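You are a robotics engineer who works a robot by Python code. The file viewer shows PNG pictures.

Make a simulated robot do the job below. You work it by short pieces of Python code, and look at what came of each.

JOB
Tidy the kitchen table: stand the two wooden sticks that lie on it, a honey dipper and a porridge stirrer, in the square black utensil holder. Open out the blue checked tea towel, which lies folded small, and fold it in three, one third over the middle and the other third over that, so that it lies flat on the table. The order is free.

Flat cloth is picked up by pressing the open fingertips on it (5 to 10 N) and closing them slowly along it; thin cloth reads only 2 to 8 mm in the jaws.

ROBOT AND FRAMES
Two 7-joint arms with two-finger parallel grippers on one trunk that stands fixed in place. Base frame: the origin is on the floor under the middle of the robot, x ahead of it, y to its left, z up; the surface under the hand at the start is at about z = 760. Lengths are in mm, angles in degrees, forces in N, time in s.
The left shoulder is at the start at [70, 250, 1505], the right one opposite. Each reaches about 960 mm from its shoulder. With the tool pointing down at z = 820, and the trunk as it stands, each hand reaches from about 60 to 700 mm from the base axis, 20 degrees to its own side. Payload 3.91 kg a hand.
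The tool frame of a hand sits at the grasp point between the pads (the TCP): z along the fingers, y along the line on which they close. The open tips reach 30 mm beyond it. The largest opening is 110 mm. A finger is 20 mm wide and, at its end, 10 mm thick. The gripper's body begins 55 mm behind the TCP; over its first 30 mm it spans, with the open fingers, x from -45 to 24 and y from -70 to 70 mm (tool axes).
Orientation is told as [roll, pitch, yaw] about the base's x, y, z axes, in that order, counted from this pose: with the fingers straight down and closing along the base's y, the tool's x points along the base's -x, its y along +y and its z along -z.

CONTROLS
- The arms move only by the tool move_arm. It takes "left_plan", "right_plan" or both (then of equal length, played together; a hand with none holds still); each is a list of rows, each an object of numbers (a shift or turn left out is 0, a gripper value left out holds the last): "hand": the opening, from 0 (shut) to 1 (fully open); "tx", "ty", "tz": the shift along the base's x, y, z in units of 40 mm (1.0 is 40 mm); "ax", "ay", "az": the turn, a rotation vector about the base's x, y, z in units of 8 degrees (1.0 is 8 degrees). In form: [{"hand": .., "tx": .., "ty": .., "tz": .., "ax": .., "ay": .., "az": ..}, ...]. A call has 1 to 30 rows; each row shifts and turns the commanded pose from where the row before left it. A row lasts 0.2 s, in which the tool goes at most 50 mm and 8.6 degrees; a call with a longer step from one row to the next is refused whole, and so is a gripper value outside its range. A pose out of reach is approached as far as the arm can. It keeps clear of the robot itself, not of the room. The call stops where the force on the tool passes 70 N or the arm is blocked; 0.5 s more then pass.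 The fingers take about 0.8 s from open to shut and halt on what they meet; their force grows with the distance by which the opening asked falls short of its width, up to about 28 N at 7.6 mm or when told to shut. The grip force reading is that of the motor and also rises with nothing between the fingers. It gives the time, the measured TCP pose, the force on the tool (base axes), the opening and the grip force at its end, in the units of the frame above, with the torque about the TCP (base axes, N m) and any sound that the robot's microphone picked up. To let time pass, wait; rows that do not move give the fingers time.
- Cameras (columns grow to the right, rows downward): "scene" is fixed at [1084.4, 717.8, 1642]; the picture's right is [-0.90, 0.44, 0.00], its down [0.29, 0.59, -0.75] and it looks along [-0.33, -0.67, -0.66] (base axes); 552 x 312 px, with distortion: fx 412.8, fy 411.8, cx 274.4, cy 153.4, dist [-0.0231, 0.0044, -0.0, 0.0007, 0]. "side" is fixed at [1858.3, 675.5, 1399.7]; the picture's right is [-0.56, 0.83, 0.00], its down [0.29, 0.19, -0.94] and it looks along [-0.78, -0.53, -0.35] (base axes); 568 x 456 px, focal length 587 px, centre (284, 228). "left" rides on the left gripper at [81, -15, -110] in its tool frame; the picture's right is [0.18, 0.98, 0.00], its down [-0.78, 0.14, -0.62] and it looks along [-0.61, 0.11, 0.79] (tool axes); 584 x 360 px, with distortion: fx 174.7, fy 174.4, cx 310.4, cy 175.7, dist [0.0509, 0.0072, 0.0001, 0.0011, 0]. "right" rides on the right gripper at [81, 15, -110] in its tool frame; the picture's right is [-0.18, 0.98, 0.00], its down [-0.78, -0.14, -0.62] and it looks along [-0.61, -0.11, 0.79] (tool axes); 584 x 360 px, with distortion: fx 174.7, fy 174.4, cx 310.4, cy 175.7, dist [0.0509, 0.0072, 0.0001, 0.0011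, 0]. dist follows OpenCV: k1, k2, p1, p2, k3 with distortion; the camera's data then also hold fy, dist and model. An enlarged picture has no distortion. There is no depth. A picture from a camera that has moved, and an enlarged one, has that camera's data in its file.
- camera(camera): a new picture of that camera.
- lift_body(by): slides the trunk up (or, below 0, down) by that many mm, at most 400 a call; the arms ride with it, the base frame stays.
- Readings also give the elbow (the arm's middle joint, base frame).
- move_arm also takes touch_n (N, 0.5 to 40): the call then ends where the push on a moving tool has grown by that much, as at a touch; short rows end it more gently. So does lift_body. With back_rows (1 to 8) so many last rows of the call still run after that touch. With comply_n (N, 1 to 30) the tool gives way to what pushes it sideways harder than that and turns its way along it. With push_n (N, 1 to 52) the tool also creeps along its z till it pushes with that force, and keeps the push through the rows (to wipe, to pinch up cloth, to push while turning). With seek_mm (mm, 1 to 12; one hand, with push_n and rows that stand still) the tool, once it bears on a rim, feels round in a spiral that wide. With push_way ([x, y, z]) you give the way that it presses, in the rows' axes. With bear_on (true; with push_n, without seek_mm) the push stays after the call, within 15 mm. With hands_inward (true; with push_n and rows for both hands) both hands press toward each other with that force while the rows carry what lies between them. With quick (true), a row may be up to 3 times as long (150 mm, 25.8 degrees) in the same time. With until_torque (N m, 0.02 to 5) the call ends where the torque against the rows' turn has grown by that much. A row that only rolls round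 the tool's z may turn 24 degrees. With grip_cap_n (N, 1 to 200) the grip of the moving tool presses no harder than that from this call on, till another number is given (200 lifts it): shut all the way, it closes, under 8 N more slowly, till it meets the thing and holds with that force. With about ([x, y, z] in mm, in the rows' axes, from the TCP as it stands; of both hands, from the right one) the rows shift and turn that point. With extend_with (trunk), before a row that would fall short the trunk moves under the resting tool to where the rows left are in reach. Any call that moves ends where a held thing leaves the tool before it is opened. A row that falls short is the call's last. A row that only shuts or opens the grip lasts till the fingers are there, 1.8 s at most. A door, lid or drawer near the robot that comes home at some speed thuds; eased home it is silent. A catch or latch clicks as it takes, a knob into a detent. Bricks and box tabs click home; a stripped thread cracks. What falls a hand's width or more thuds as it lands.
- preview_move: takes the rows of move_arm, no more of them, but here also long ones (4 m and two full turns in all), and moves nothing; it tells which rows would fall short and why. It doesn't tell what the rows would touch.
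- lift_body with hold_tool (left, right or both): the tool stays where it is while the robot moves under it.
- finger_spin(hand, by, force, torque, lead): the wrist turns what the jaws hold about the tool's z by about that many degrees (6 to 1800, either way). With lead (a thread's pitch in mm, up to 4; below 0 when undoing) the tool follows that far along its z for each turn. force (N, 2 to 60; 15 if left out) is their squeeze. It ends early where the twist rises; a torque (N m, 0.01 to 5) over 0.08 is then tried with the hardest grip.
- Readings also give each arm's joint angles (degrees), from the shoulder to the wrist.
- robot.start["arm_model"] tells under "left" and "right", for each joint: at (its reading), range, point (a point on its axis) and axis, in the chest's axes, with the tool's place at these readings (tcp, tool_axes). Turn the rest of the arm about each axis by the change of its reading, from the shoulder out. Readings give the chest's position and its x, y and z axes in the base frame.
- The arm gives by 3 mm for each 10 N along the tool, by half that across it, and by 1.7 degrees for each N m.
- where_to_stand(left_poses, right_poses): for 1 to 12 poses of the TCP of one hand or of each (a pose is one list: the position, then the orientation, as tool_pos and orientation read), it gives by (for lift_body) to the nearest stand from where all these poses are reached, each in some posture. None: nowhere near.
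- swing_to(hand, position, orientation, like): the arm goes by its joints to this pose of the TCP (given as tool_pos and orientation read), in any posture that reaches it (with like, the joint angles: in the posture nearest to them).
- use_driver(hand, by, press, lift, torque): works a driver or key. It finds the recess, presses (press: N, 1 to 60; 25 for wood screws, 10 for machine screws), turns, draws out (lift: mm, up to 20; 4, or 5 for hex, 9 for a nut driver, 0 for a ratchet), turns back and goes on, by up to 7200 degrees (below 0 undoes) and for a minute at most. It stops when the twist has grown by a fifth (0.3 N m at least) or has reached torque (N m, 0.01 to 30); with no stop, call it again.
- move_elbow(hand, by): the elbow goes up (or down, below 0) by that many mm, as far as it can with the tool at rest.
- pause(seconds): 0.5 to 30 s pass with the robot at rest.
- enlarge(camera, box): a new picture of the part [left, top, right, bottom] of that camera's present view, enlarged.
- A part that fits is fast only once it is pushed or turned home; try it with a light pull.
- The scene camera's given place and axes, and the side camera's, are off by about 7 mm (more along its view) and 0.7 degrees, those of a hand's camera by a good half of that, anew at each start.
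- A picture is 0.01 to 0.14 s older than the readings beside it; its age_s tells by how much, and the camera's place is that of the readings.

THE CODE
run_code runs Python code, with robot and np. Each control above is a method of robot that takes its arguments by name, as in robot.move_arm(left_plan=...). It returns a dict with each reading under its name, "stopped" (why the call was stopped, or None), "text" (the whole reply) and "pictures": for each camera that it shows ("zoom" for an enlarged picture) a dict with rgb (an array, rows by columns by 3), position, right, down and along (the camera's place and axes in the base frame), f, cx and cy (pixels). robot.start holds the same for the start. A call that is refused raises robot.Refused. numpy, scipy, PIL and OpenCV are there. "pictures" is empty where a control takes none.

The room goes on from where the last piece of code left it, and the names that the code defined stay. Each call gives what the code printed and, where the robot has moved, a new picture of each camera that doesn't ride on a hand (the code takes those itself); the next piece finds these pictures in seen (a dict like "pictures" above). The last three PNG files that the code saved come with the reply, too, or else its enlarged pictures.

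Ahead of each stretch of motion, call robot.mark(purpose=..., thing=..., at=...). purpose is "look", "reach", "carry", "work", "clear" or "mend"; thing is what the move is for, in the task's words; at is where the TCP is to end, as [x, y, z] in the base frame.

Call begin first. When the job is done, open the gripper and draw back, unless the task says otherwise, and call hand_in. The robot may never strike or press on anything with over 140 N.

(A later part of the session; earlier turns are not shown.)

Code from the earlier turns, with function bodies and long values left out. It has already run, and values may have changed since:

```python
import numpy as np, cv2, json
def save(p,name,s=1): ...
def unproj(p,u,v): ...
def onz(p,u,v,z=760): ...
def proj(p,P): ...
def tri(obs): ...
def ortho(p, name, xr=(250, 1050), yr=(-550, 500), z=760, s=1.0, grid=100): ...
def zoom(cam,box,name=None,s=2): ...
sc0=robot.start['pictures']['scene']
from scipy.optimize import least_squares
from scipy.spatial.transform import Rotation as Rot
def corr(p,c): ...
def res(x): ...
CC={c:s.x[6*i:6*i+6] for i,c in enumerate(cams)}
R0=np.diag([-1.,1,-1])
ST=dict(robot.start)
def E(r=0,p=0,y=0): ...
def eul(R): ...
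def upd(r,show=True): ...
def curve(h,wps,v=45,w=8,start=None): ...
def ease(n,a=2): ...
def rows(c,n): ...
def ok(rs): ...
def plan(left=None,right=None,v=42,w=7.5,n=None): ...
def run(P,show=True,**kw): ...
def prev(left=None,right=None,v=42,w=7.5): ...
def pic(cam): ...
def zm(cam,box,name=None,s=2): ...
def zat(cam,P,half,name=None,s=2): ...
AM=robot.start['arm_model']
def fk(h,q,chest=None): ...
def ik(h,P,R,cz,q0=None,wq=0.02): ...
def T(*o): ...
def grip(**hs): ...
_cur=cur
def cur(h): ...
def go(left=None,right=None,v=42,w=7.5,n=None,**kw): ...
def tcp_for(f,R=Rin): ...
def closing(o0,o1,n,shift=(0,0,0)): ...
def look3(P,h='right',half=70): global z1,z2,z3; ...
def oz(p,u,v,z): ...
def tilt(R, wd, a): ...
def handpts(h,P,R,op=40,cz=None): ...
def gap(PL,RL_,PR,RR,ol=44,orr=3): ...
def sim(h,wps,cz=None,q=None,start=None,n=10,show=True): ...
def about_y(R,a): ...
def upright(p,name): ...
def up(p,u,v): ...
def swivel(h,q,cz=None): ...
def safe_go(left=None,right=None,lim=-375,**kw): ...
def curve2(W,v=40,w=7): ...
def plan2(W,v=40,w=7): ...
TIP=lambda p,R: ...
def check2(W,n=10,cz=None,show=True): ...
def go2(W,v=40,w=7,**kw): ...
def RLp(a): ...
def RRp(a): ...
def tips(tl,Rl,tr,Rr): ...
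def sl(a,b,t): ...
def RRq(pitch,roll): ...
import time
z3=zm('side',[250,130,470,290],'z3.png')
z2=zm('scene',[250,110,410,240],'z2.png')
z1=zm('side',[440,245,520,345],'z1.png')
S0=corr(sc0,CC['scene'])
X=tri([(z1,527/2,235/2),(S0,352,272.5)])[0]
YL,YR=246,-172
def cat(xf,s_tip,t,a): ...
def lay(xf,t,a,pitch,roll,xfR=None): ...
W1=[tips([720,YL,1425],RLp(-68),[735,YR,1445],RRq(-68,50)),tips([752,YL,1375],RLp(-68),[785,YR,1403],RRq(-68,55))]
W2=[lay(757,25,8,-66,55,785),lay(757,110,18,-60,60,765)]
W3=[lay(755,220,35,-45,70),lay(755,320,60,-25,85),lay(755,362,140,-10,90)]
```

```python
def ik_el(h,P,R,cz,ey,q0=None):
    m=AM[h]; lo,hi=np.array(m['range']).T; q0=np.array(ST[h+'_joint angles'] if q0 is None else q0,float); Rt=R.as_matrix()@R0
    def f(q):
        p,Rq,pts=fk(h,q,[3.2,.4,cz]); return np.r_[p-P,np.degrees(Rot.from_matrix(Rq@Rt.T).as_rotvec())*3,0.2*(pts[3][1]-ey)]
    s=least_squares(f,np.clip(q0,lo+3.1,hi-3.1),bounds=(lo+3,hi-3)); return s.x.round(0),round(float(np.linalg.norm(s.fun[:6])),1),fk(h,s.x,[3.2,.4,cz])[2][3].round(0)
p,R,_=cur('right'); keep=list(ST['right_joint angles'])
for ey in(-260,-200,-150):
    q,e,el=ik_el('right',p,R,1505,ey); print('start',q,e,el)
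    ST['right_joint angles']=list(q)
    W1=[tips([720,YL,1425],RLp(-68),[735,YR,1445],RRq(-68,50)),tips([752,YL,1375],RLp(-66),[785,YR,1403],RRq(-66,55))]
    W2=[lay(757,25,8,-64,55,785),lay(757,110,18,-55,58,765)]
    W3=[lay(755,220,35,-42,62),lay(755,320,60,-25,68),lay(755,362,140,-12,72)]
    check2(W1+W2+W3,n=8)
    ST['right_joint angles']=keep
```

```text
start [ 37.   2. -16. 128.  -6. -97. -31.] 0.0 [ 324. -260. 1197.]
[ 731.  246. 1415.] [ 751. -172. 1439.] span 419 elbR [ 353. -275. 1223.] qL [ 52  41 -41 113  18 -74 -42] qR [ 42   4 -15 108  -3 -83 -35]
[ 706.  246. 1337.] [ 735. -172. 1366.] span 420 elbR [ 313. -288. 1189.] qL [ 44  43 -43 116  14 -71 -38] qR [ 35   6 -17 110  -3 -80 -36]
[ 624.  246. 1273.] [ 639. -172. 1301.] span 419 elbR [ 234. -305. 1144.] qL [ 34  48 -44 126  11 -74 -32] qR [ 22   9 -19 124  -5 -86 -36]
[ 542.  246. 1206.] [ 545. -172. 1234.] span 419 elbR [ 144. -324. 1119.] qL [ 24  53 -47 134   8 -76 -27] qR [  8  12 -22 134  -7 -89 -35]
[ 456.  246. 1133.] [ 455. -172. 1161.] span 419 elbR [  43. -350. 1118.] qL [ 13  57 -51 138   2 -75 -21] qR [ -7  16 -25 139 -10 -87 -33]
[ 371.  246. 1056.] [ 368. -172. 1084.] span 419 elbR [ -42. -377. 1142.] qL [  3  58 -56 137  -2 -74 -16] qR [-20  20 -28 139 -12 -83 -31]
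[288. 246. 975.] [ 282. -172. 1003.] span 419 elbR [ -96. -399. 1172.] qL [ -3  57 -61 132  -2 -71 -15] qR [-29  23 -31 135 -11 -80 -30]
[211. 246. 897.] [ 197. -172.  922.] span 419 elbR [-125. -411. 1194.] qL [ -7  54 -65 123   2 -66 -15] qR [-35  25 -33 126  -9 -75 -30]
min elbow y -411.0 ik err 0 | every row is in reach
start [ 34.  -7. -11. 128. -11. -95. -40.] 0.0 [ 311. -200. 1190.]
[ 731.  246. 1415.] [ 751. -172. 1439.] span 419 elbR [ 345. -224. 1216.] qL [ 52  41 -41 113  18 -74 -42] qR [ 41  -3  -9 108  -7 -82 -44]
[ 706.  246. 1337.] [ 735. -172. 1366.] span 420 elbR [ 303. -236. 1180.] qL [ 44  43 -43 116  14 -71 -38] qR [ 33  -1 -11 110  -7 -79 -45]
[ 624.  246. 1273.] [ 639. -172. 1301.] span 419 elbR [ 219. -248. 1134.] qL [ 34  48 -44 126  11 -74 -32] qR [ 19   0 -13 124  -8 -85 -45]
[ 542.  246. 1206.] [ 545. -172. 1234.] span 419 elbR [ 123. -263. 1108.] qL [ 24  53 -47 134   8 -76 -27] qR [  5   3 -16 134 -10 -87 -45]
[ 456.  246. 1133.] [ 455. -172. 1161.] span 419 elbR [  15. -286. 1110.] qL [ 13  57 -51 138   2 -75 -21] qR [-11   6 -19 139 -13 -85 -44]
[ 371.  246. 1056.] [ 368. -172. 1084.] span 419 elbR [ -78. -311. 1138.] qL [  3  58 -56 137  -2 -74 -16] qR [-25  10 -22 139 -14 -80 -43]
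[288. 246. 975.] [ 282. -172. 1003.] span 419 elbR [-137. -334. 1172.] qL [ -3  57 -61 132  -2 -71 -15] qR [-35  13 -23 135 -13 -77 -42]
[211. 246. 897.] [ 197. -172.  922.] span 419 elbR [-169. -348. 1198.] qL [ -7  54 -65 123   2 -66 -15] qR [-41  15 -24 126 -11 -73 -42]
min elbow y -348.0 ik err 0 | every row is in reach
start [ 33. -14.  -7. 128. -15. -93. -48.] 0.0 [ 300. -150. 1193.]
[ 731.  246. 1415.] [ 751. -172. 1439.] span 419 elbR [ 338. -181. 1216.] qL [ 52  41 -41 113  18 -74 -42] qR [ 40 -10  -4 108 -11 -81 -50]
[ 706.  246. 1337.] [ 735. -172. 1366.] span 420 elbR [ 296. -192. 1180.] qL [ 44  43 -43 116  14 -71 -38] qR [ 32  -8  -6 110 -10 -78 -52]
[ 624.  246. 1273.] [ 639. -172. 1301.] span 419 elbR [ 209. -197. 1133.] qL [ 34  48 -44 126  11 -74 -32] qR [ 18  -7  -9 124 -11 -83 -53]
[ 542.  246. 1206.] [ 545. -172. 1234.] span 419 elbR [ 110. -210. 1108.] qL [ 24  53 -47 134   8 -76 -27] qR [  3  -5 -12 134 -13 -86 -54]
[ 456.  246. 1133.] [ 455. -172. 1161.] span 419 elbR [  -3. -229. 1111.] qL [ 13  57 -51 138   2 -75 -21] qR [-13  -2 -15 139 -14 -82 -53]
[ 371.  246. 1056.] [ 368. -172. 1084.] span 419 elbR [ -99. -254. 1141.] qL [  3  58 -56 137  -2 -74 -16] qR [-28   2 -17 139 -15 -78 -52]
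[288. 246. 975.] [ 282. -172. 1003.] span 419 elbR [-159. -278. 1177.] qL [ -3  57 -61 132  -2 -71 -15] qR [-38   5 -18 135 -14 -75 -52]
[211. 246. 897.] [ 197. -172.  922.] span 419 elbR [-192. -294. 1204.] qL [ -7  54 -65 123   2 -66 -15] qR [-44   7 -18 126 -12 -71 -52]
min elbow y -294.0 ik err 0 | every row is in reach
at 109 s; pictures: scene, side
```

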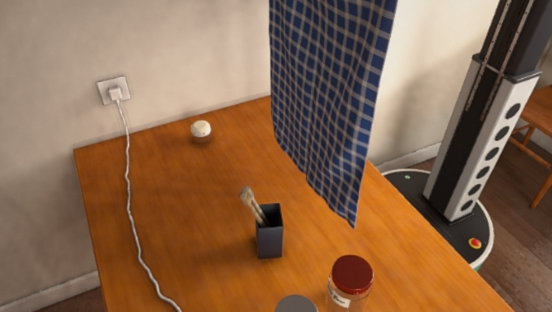

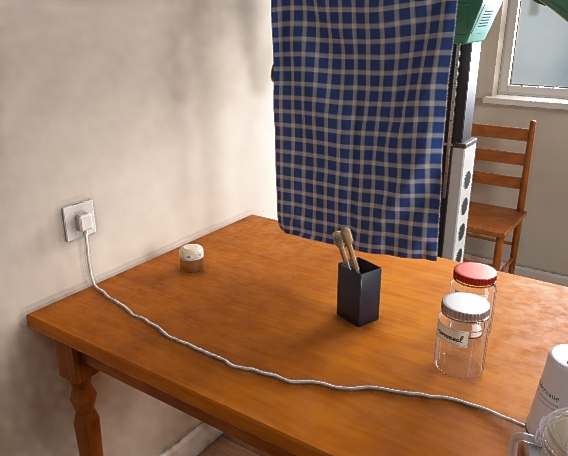

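```python
robot.mark(purpose='work',thing='tea towel, lay it out',at=[720,-172,1375])
upd(robot.move_elbow(hand='right',by=-33))
W1=[tips([720,YL,1425],RLp(-68),[735,YR,1445],RRq(-68,50)),tips([752,YL,1378],RLp(-66),[785,YR,1408],RRq(-66,55))]
if check2(W1,n=4,show=False): go2(W1,v=16,w=3)
time.sleep(2)
z3=zm('side',[230,170,470,320],'z3.png'); z2=zm('scene',[210,130,380,270],'z2.png')
```

```text
t 109.8 stopped: None
  left [609.6, 246.5, 1467.6] [67.9, -0.2, -90.2] F [-0.6, 0.3, -0.8] open 1.8 gf 28.2 elb [302.6, 532.3, 1338.6]
  right [614.0, -166.8, 1464.6] [-60.4, -41.3, 69.6] F [0.3, 0.7, 0.2] open 2.1 gf 28.3 elb [323.4, -249.3, 1194.7]
   ['stops so far: 1']
min elbow y -270.0 ik err 0 | every row is in reach
t 112.9 stopped: None
  left [726.3, 246.4, 1389.5] [66.2, 0.3, -89.8] F [0.6, -1.7, 0.8] open 1.8 gf 28.5 elb [322.6, 495.7, 1317.4]
  right [758.5, -171.4, 1418.1] [-61.5, -31.6, 74.0] F [-0.2, 2.4, -0.7] open 2.1 gf 28.1 elb [350.8, -272.0, 1222.3]
   ["left joints allow a turn about the tool's z of: [200.0, -170.0]", "right joints allow a turn about the tool's z of: [50.0, -240.0]", 'stops so far: 1']
at 115 s; pictures: scene, side, z3.png, z2.png
```

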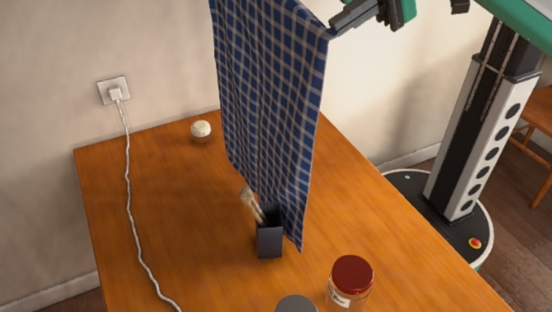

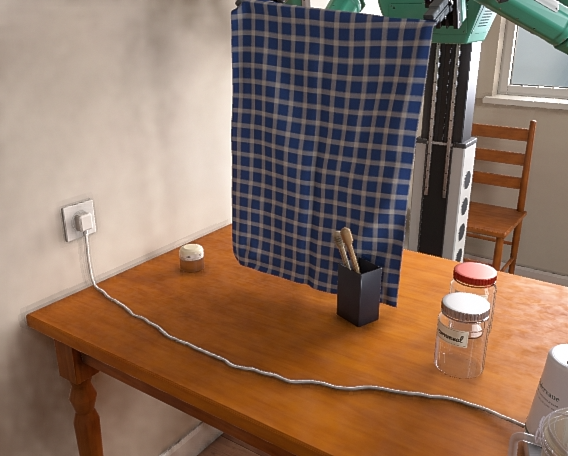

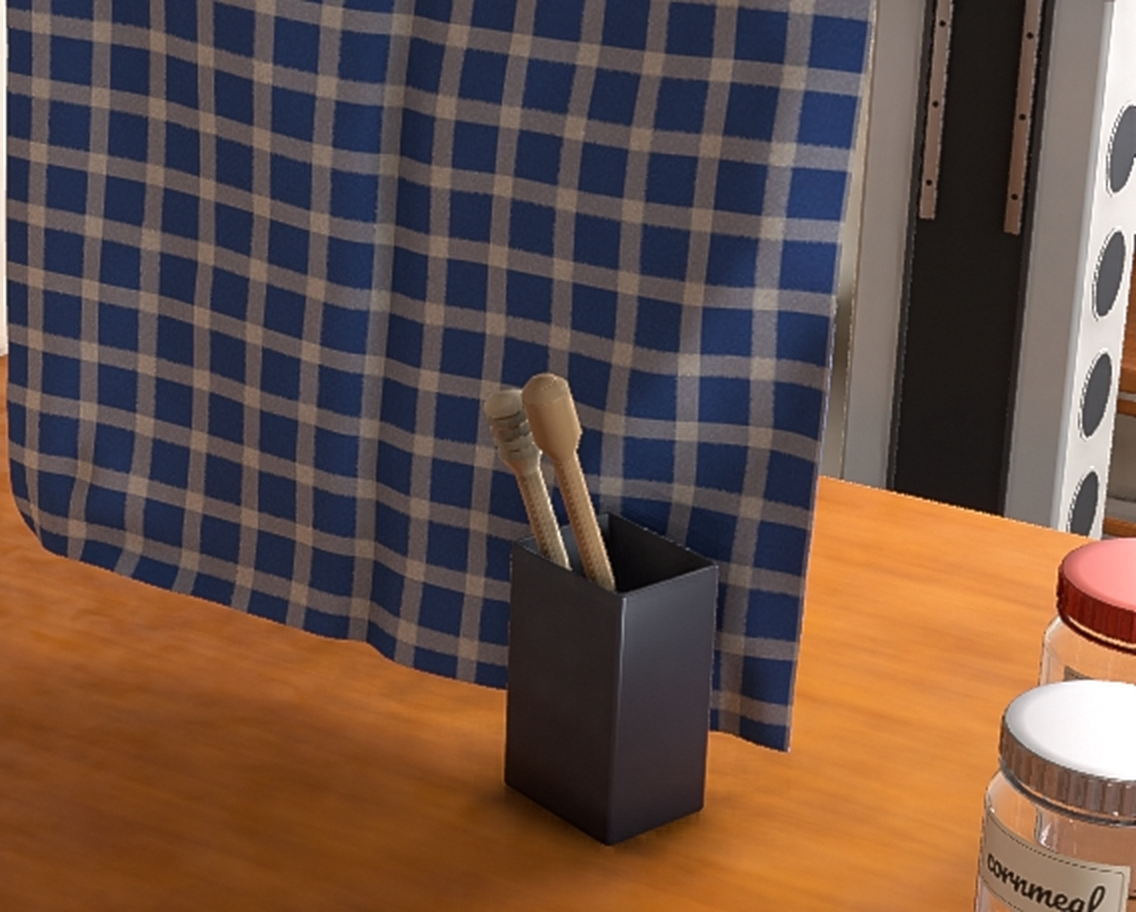

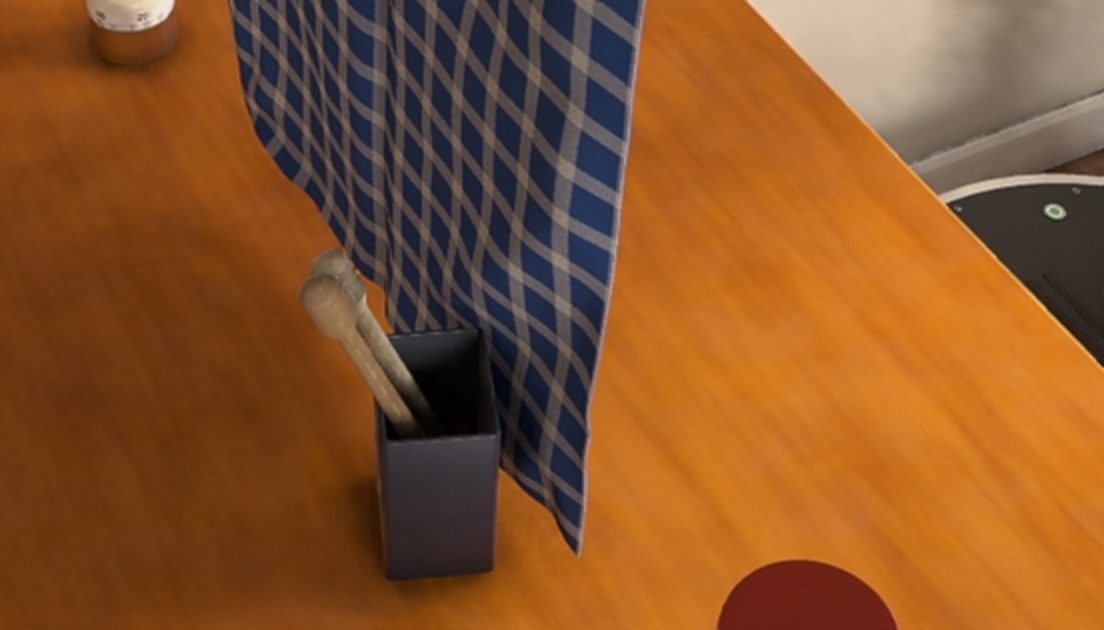

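```python
print(T((z3,790,751),(z2,579,555)),T((z3,48,550),(z2,262,143)))
YL,YR=245,-171.5
W2=[tips([745,YL,1360],RLp(-66),[776,YR,1388],RRq(-66,55)),lay(757,22,9,-64,55,783),lay(757,110,18,-55,58,768)]
if check2(W2,n=4): go2(W2,v=22,w=4)
time.sleep(1)
z3=zm('side',[210,190,450,330],'z3.png'); z2=zm('scene',[210,130,380,270],'z2.png')
```

```text
(array([761.52209843, 227.98078756, 779.4547842 ]), [array([-0.3, -0.2]), array([0.1, 0.3])]) (array([ 795.21093921, -173.14929102,  783.50476118]), [array([9.6, 9.3]), array([-5.3, -8.9])])
[ 714.  245. 1341.] [ 742. -172. 1369.] span 418 elbR [ 314. -278. 1190.] qL [ 44  42 -43 114  14 -70 -39] qR [ 35   5 -16 109  -4 -79 -38]
[ 664.  245. 1311.] [ 686. -171. 1339.] span 418 elbR [ 273. -285. 1163.] qL [ 39  46 -43 122  12 -73 -35] qR [ 28   6 -17 118  -5 -83 -37]
[ 618.  245. 1275.] [ 634. -171. 1303.] span 418 elbR [ 229. -295. 1141.] qL [ 33  49 -44 127  11 -75 -32] qR [ 21   7 -18 125  -6 -86 -37]
[ 575.  245. 1233.] [ 585. -172. 1261.] span 418 elbR [ 180. -305. 1125.] qL [ 28  51 -45 131  10 -76 -29] qR [ 13   9 -20 130  -7 -88 -37]
min elbow y -305.0 ik err 0 | every row is in reach
t 118.3 stopped: None
  left [552.4, 246.5, 1251.7] [55.1, 0.4, -89.9] F [0.5, -0.7, -0.7] open 1.8 gf 27.9 elb [206.2, 552.8, 1273.5]
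  right [560.8, -171.4, 1278.5] [-50.5, -25.6, 70.2] F [0.0, 1.3, -0.5] open 1.7 gf 27.5 elb [181.0, -302.1, 1123.9]
   ["left joints allow a turn about the tool's z of: [200.0, -170.0]", "right joints allow a turn about the tool's z of: [40.0, -240.0]", 'stops so far: 1']
at 120 s; pictures: scene, side, z3.png, z2.png
```

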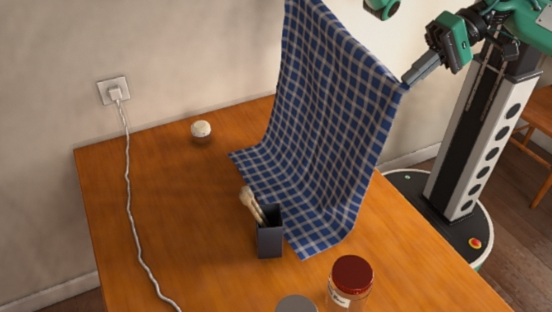

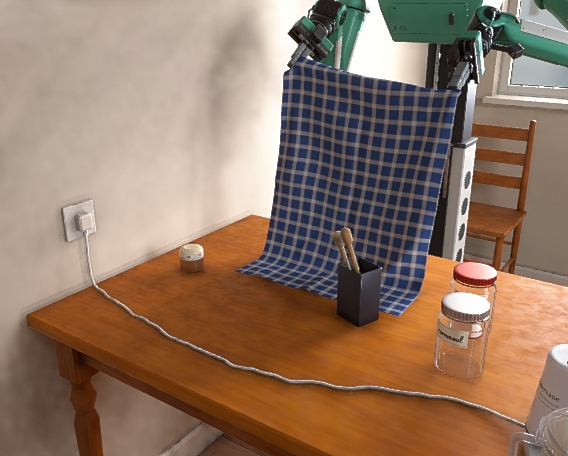

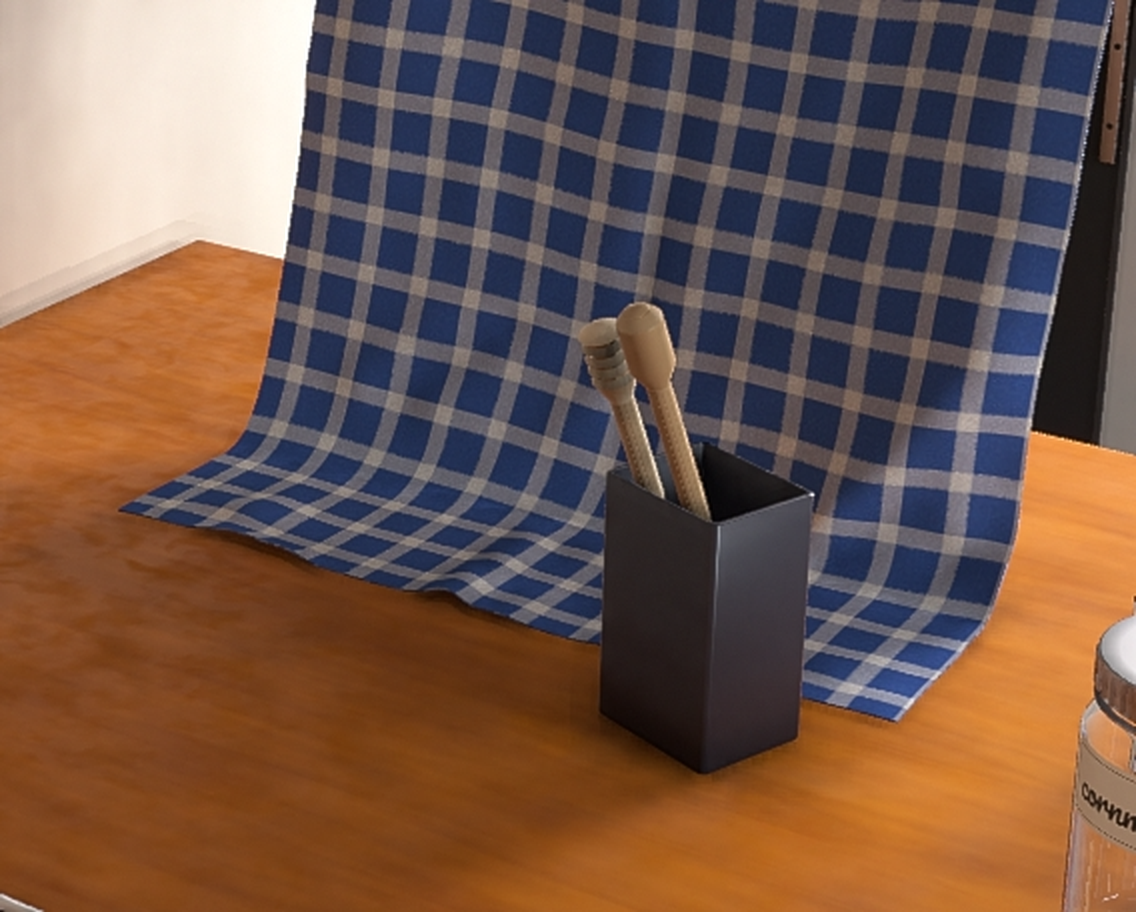

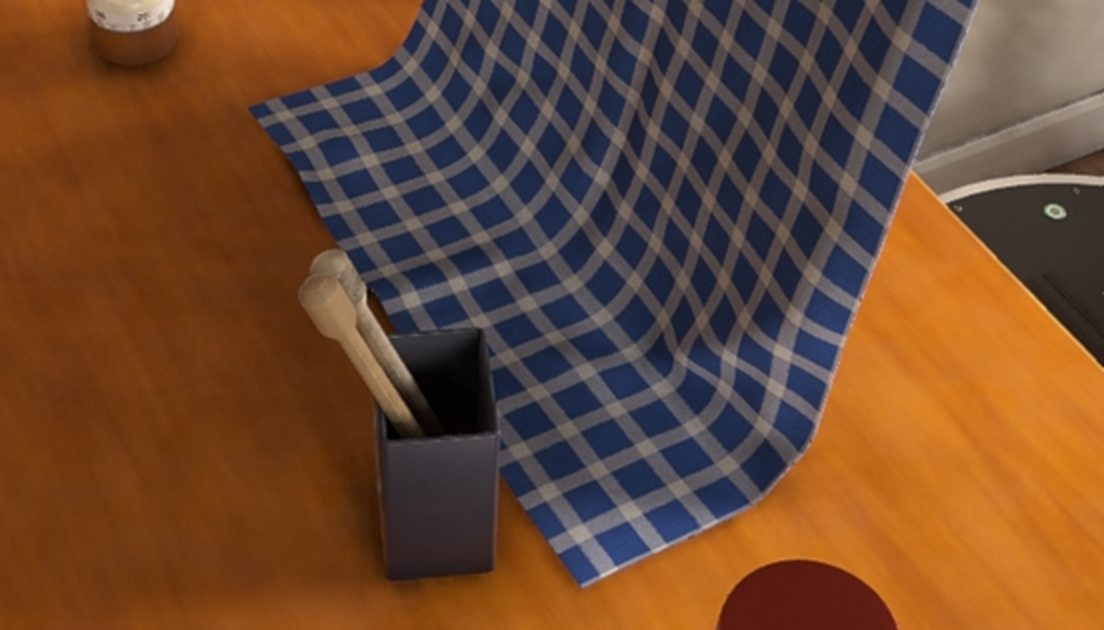

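```python
print('left',oz(z2,583,587,761),'right',oz(z2,249,107,761),'mid',oz(z2,505,485,761),oz(z2,320,215,761))
ortho(pic('scene'),'o1.png',xr=(330,900),yr=(-350,400),z=761,s=1.5,grid=50)
W3=[lay(758,220,35,-42,62,762),lay(758,320,60,-25,68,762),lay(758,362,125,-12,72,762)]
check2(W3,n=6)
```

```text
left [762.8 236.3 761. ] right [ 782.1 -215.   761. ] mid [769.8 156.1 761. ] [779.3 -93.6 761. ]
[ 515.  245. 1183.] [ 521. -172. 1211.] span 418 elbR [ 110. -319. 1112.] qL [ 19  54 -47 135   6 -76 -25] qR [  3  11 -22 135  -9 -88 -36]
[ 455.  245. 1130.] [ 457. -172. 1158.] span 417 elbR [  39. -338. 1115.] qL [ 12  56 -50 138   2 -76 -21] qR [ -7  14 -24 139 -11 -86 -35]
[ 395.  245. 1075.] [ 395. -171. 1103.] span 417 elbR [ -25. -357. 1130.] qL [  5  57 -54 137  -1 -74 -18] qR [-17  17 -26 139 -12 -84 -34]
[ 334.  245. 1017.] [ 334. -171. 1045.] span 417 elbR [ -72. -374. 1151.] qL [ -1  57 -58 135  -2 -73 -16] qR [-25  20 -28 137 -12 -82 -33]
[276. 245. 961.] [ 273. -171.  988.] span 417 elbR [-105. -390. 1172.] qL [ -4  56 -61 130   0 -70 -16] qR [-30  22 -29 133 -10 -79 -33]
[221. 245. 905.] [ 213. -172.  930.] span 417 elbR [-124. -397. 1186.] qL [ -7  54 -64 124   3 -67 -16] qR [-34  23 -31 127  -8 -77 -33]
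min elbow y -397.0 ik err 0 | every row is in reach
at 120 s; pictures: scene, side, o1.png
```

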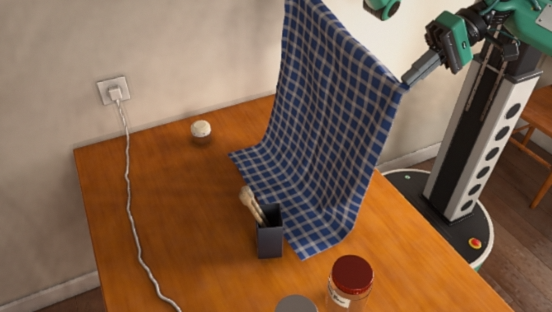

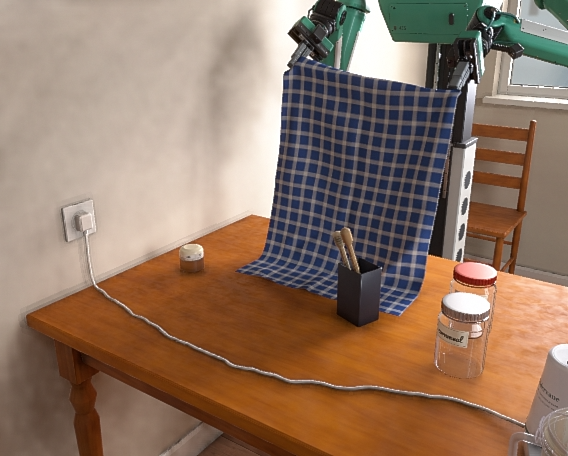

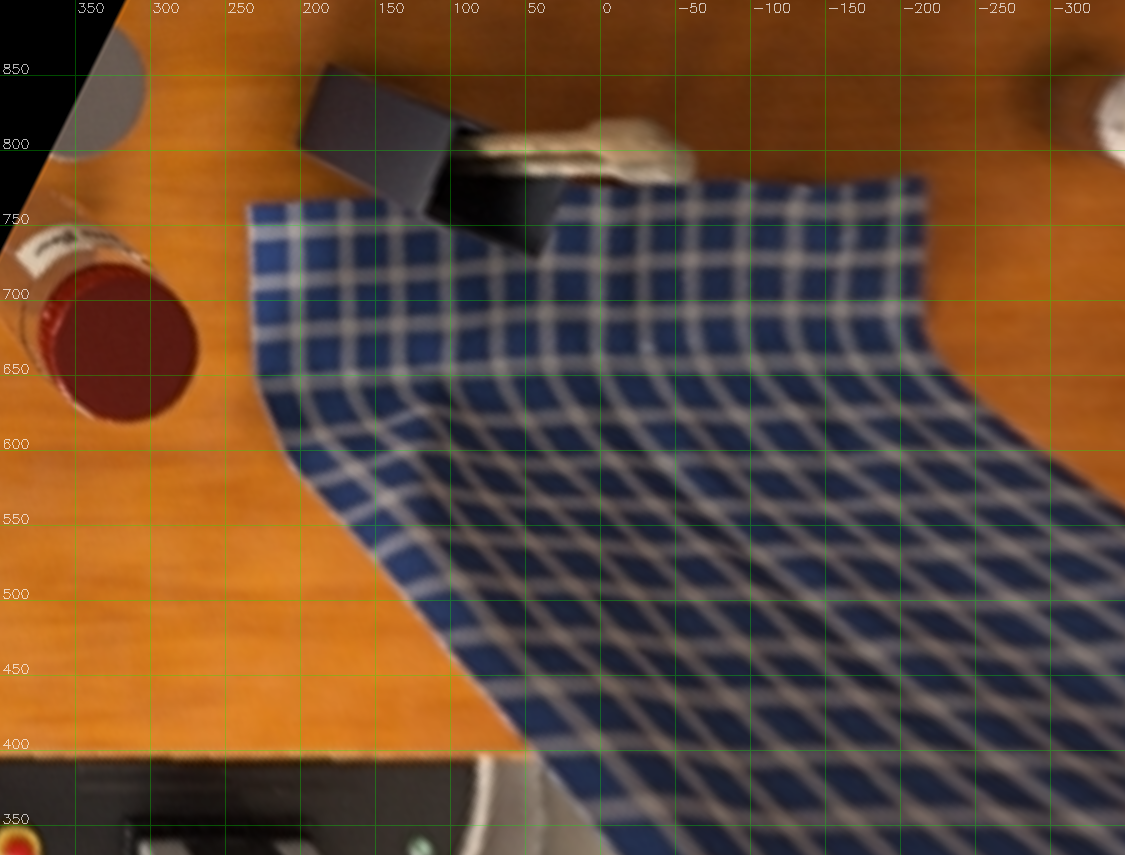

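```python
p,R,_=cur('right')
for ey in(-250,-200,-160): print(ik_el('right',p,R,1505,ey))
upd(robot.move_elbow(hand='right',by=-20))
def lay2(t,a,pitch,roll,yl,xl=763,xr=780):
    global YL,YR
    YL,YR=yl,yl-417; return lay(xl,t,a,pitch,roll,xr)
W3=[lay2(220,35,-42,58,226),lay2(320,60,-25,60,216),lay2(368,115,-12,60,212)]
check2(W3,n=6)
```

```text
(array([ 11.,   1., -15., 130., -10., -87., -46.]), 0.0, array([ 165., -250., 1117.]))
(array([  9.,  -7., -10., 130., -12., -85., -54.]), 0.0, array([ 153., -200., 1117.]))
(array([  8., -13.,  -7., 130., -14., -84., -61.]), 0.0, array([ 146., -160., 1123.]))
t 120.3 stopped: None
  left [552.3, 245.5, 1250.9] [55.1, 0.3, -90.0] F [-0.3, -0.5, -1.0] open 1.8 gf 28.2 elb [201.9, 551.0, 1276.0]
  right [561.3, -169.2, 1279.0] [-50.5, -25.5, 70.0] F [-0.4, 0.8, -0.2] open 1.7 gf 27.8 elb [167.1, -262.6, 1114.9]
   ['stops so far: 1']
[ 515.  236. 1180.] [ 528. -181. 1208.] span 418 elbR [  97. -276. 1106.] qL [ 20  52 -48 135   5 -77 -26] qR [  1   5 -16 134  -9 -86 -43]
[ 456.  228. 1126.] [ 470. -189. 1154.] span 418 elbR [  25. -293. 1109.] qL [ 13  53 -52 137   1 -78 -22] qR [ -9   7 -16 137  -9 -84 -42]
[ 397.  222. 1072.] [ 411. -195. 1100.] span 418 elbR [ -42. -307. 1124.] qL [  7  53 -56 136  -2 -78 -19] qR [-19   9 -16 138  -8 -81 -41]
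[ 338.  218. 1016.] [ 351. -199. 1044.] span 418 elbR [ -96. -321. 1147.] qL [  2  52 -60 134  -3 -77 -17] qR [-28  11 -16 136  -8 -79 -40]
[282. 214. 961.] [ 292. -203.  988.] span 418 elbR [-134. -329. 1169.] qL [ -2  51 -63 130  -1 -75 -16] qR [-34  12 -16 133  -6 -77 -40]
[228. 212. 905.] [ 233. -205.  930.] span 418 elbR [-159. -331. 1186.] qL [ -4  49 -65 123   3 -72 -17] qR [-38  13 -16 127  -4 -76 -39]
min elbow y -331.0 ik err 0 | every row is in reach
at 121 s; pictures: scene, side
```

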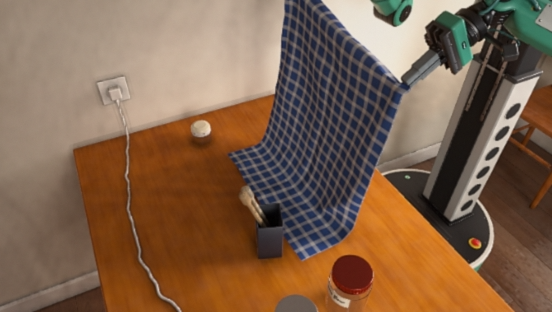

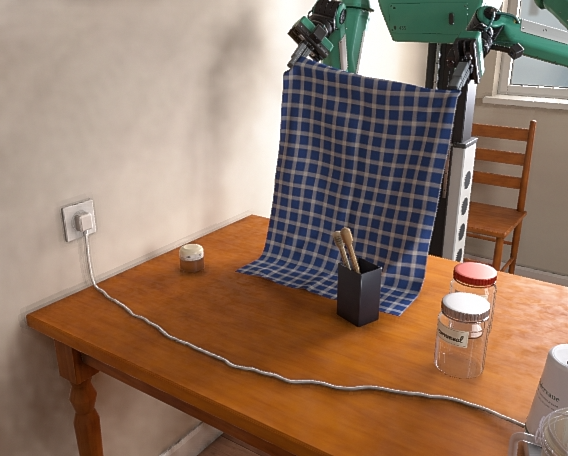

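```python
W3=[lay2(220,35,-42,58,226),lay2(320,60,-25,60,216),lay2(368,110,-15,60,213),tips([200,211,835],RLp(-12),[193,-206,846],RRq(-12,62))]
robot.mark(purpose='work',thing='tea towel, lay it out',at=[190,-206,875])
if check2(W3,n=6,show=False): go2(W3,v=36,w=5)
time.sleep(1)
zS=zm('scene',[215,100,470,270],'z2.png'); z3=zm('side',[210,150,520,330],'z3.png')
ortho(zS,'o1.png',xr=(330,850),yr=(-300,330),z=761,s=1.7,grid=50)
```

```text
min elbow y -334.0 ik err 0 | every row is in reach
t 125.5 stopped: None
  left [195.3, 210.5, 863.9] [12.1, 0.3, -89.9] F [-0.2, 0.3, -0.2] open 1.8 gf 27.5 elb [34.6, 517.7, 1210.3]
  right [188.7, -205.4, 874.4] [-10.7, -5.8, 62.2] F [-0.7, 0.2, -0.4] open 1.7 gf 27.8 elb [-174.4, -333.1, 1195.1]
   ["left joints allow a turn about the tool's z of: [210.0, -200.0]", "right joints allow a turn about the tool's z of: [50.0, -240.0]", 'stops so far: 1']
at 126 s; pictures: scene, side, z2.png, z3.png, o1.png
```

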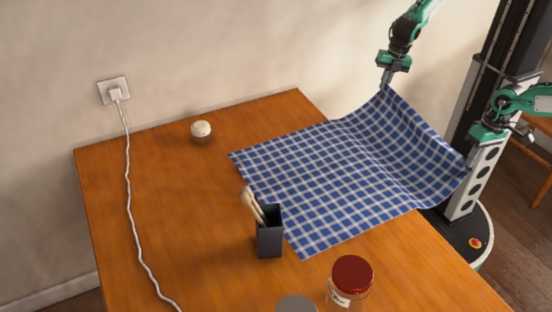

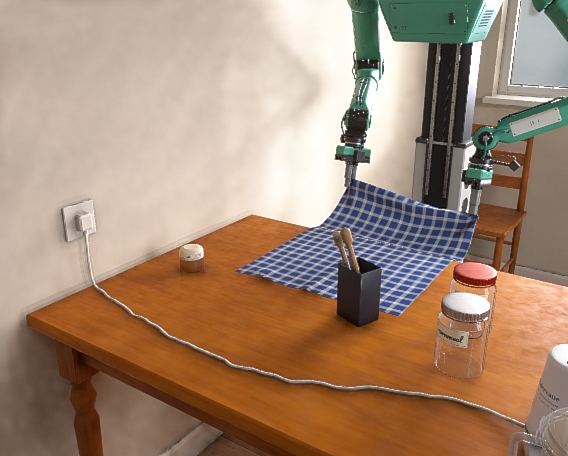

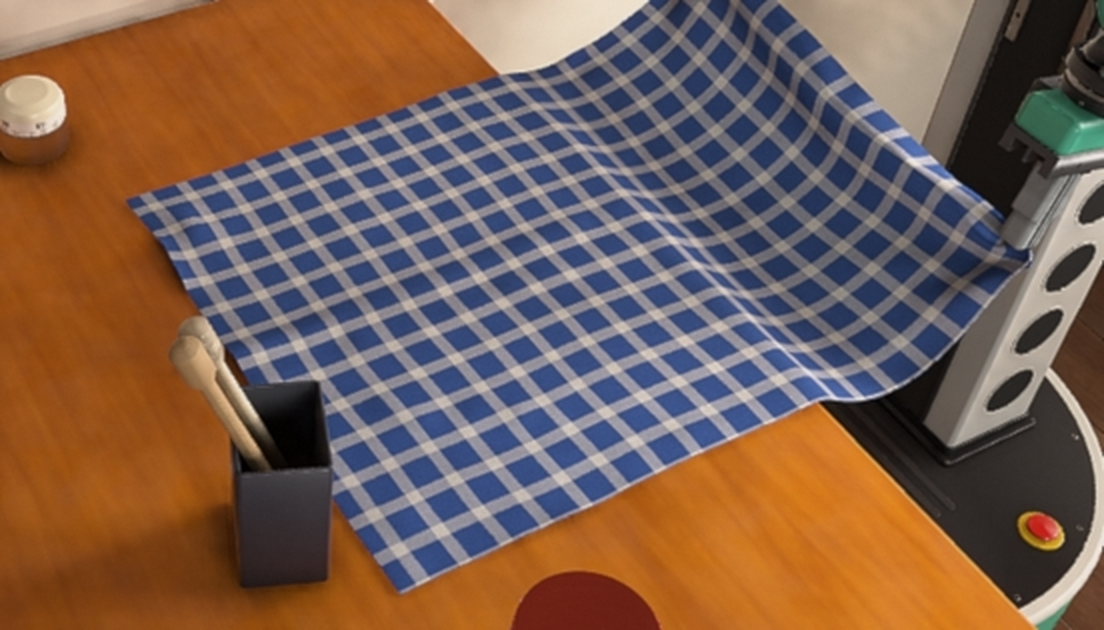

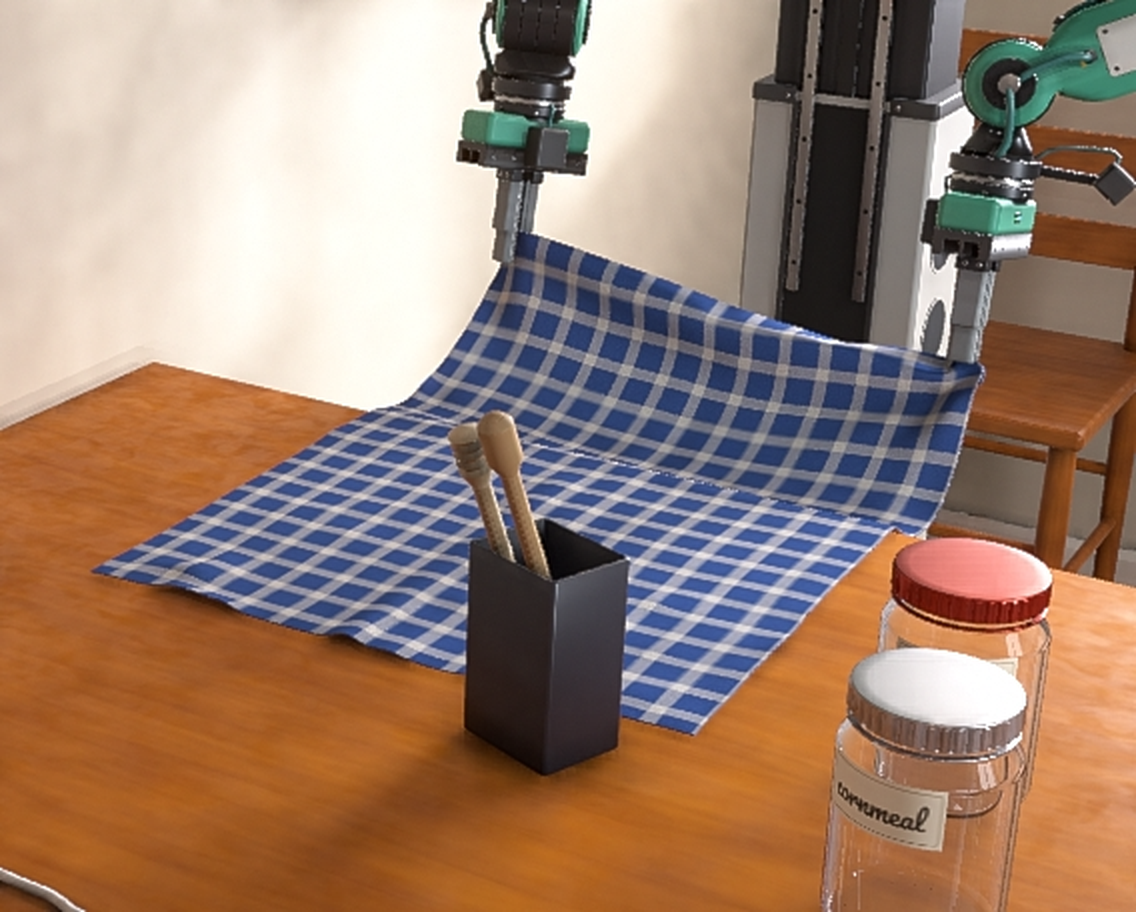

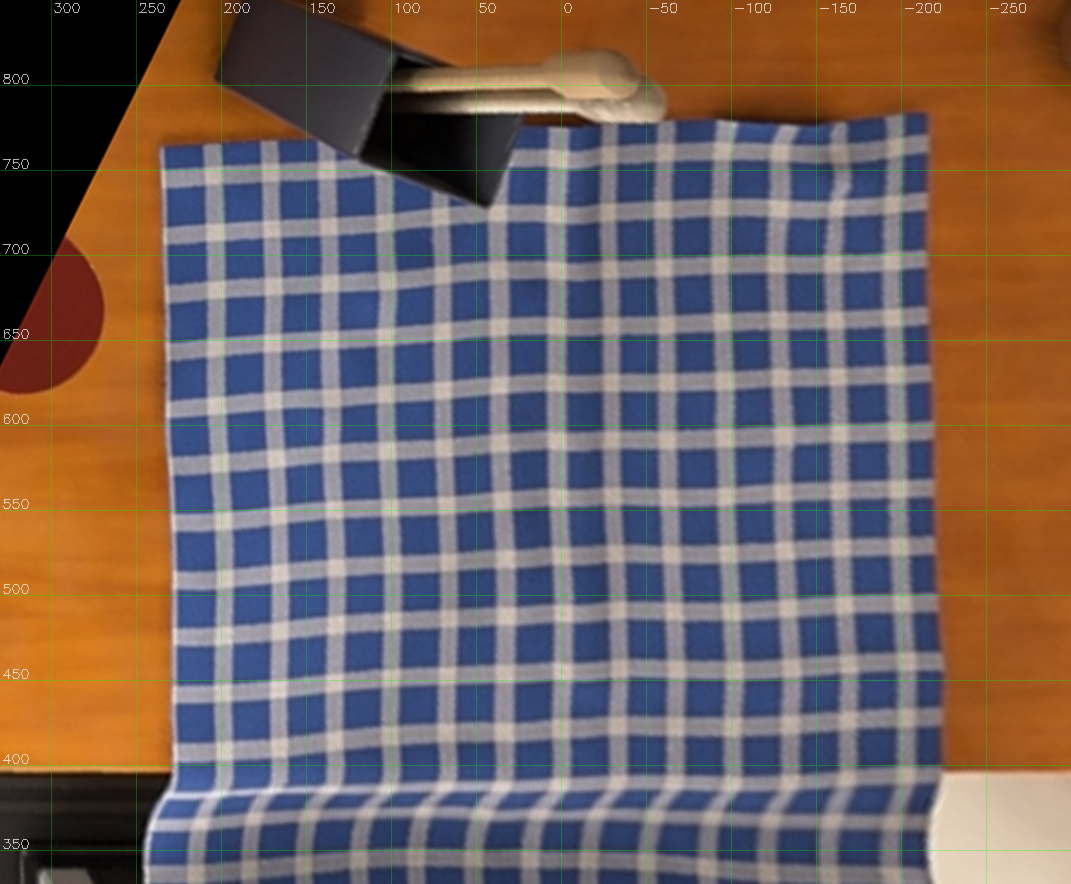

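```python
z2=zm('scene',[380,130,490,220],'z2.png'); z1=zm('scene',[320,70,430,140],'z1.png'); z3=zat('side',[220,-190,830],110,'z3.png')
W4=[tips([300,213,850],RLp(-8),[320,-204,866],RRq(-8,68)),tips([400,215,830],RLp(0),[435,-202,845],RRq(0,76)),tips([470,216,785],RLp(12),[517,-200,788],RRq(12,84))]
check2(W4,n=6)
```

```text
[244. 212. 846.] [ 251. -205.  860.] span 417 elbR [-125. -334. 1165.] qL [ -3  45 -65 112   5 -66 -20] qR [-33  13 -17 114  -3 -69 -42]
[291. 213. 850.] [ 309. -204.  866.] span 418 elbR [ -67. -332. 1137.] qL [  3  44 -63 110  14 -67 -25] qR [-23  13 -17 111   1 -77 -46]
[340. 214. 846.] [ 367. -203.  862.] span 418 elbR [-1.000e+00 -3.270e+02  1.118e+03] qL [  9  41 -62 104  23 -69 -31] qR [-13  12 -18 104   5 -82 -51]
[390. 215. 833.] [ 423. -202.  849.] span 419 elbR [  69. -318. 1110.] qL [ 15  37 -61  95  32 -70 -38] qR [ -3  11 -19  93   9 -86 -56]
[432. 216. 814.] [ 473. -201.  826.] span 419 elbR [ 141. -305. 1115.] qL [ 21  32 -60  82  40 -72 -46] qR [  8   9 -20  78  12 -87 -62]
[470. 216. 785.] [ 517. -200.  788.] span 419 elbR [ 226. -279. 1138.] qL [ 26  24 -60  64  47 -74 -57] qR [ 20   5 -21  54  15 -83 -71]
min elbow y -334.0 ik err 0 | every row is in reach
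at 126 s; pictures: scene, side, z2.png, z1.png, z3.png
```

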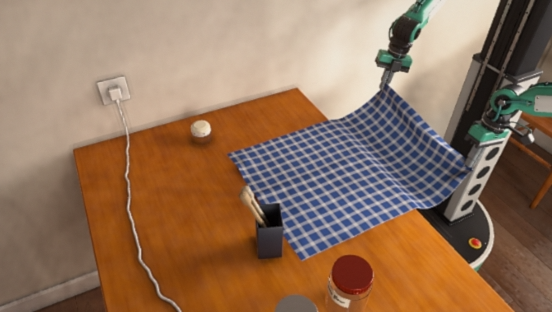

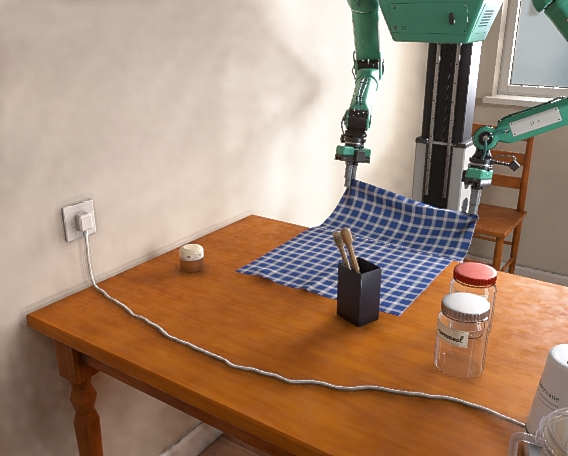

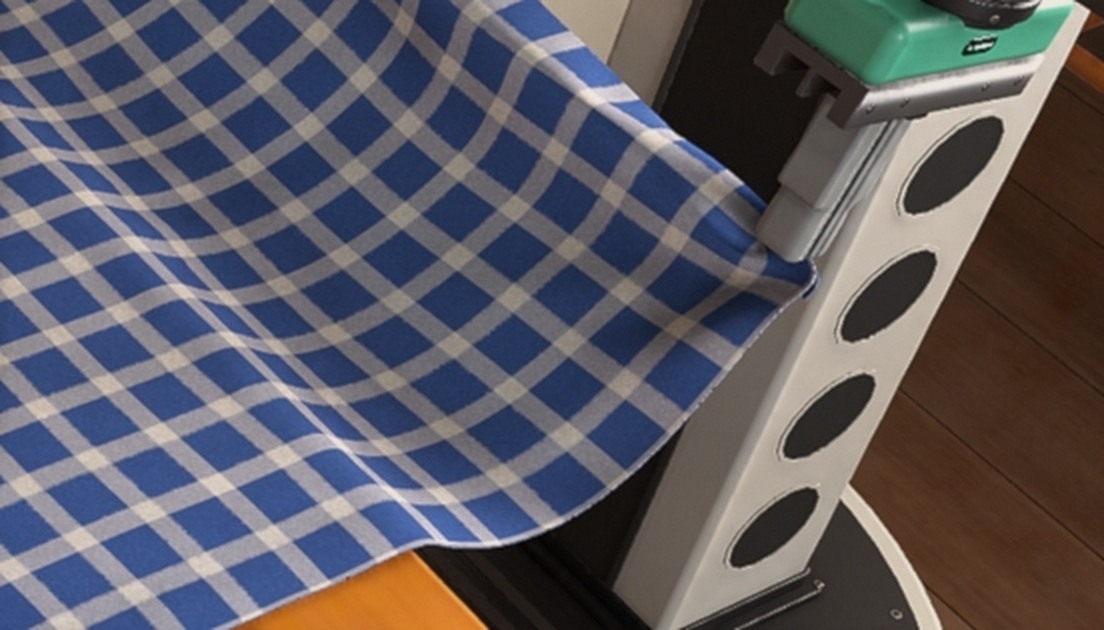

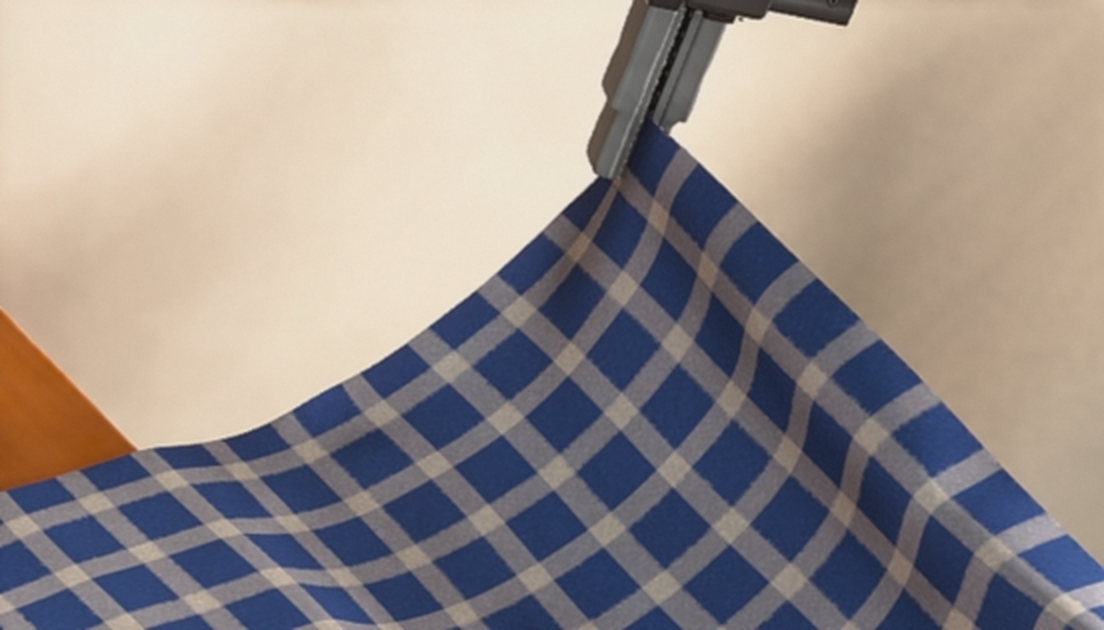

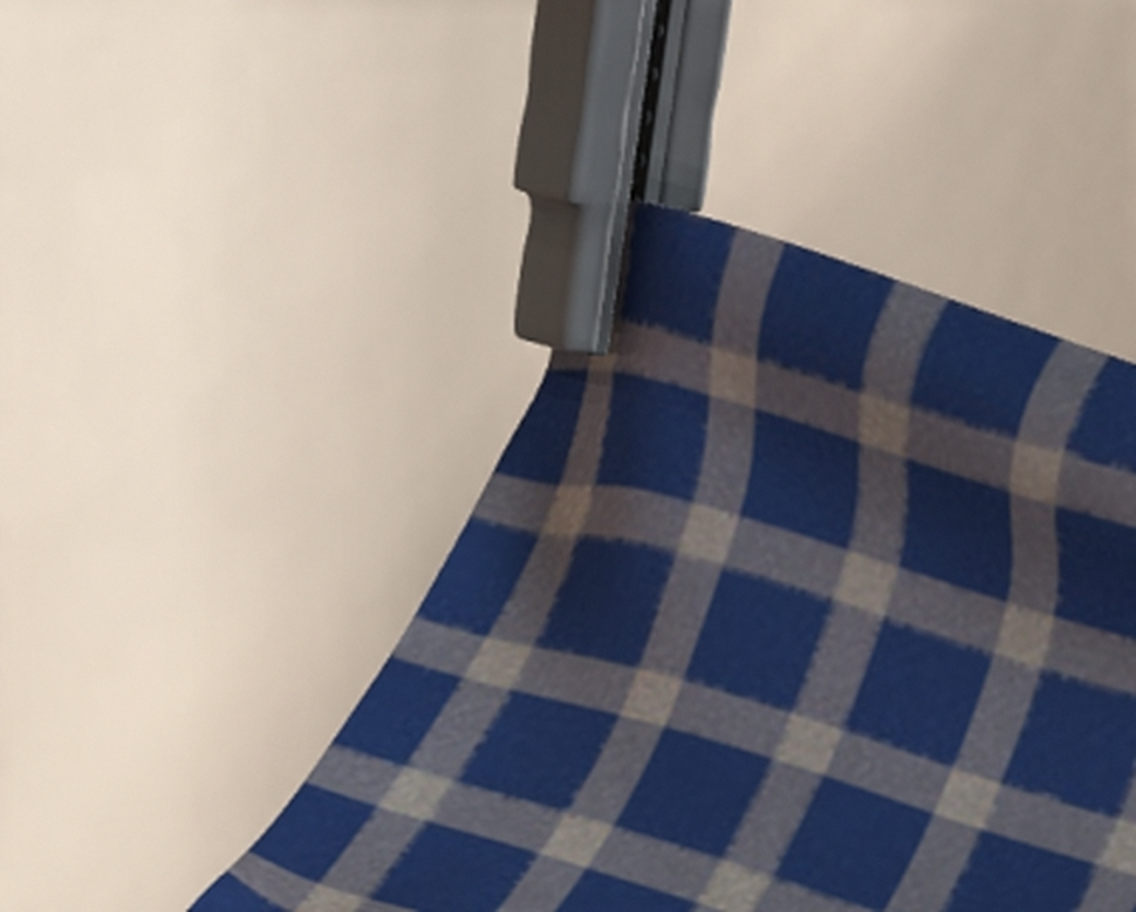

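```python
W4=[tips([300,213,850],RLp(-8),[320,-204,866],RRq(-8,68)),tips([400,215,828],RLp(0),[440,-202,845],RRq(0,76)),tips([482,216,776],RLp(16),[532,-199,776],RRq(16,86))]
robot.mark(purpose='work',thing='tea towel, first third',at=[540,-199,805])
if check2(W4,n=6,show=False): go2(W4,v=30,w=5)
time.sleep(1)
zS=zm('scene',[215,100,440,270],'z2.png'); z3=zat('scene',[480,200,775],90,'z3.png'); z1=zat('side',[500,0,775],300,'z1.png')
```

```text
min elbow y -334.0 ik err 0 | every row is in reach
t 129.8 stopped: None
  left [491.5, 215.7, 803.9] [-15.8, 0.6, -90.2] F [0.3, -1.0, -0.2] open 1.8 gf 27.8 elb [263.6, 373.4, 1176.9]
  right [540.9, -199.2, 805.8] [15.7, 1.0, 85.9] F [0.1, 0.6, 0.2] open 1.7 gf 28.3 elb [265.3, -270.1, 1156.2]
   ["left joints allow a turn about the tool's z of: [110.0, -260.0]", "right joints allow a turn about the tool's z of: [250.0, -110.0]", 'stops so far: 1']
at 130 s; pictures: scene, side, z2.png, z3.png, z1.png
```

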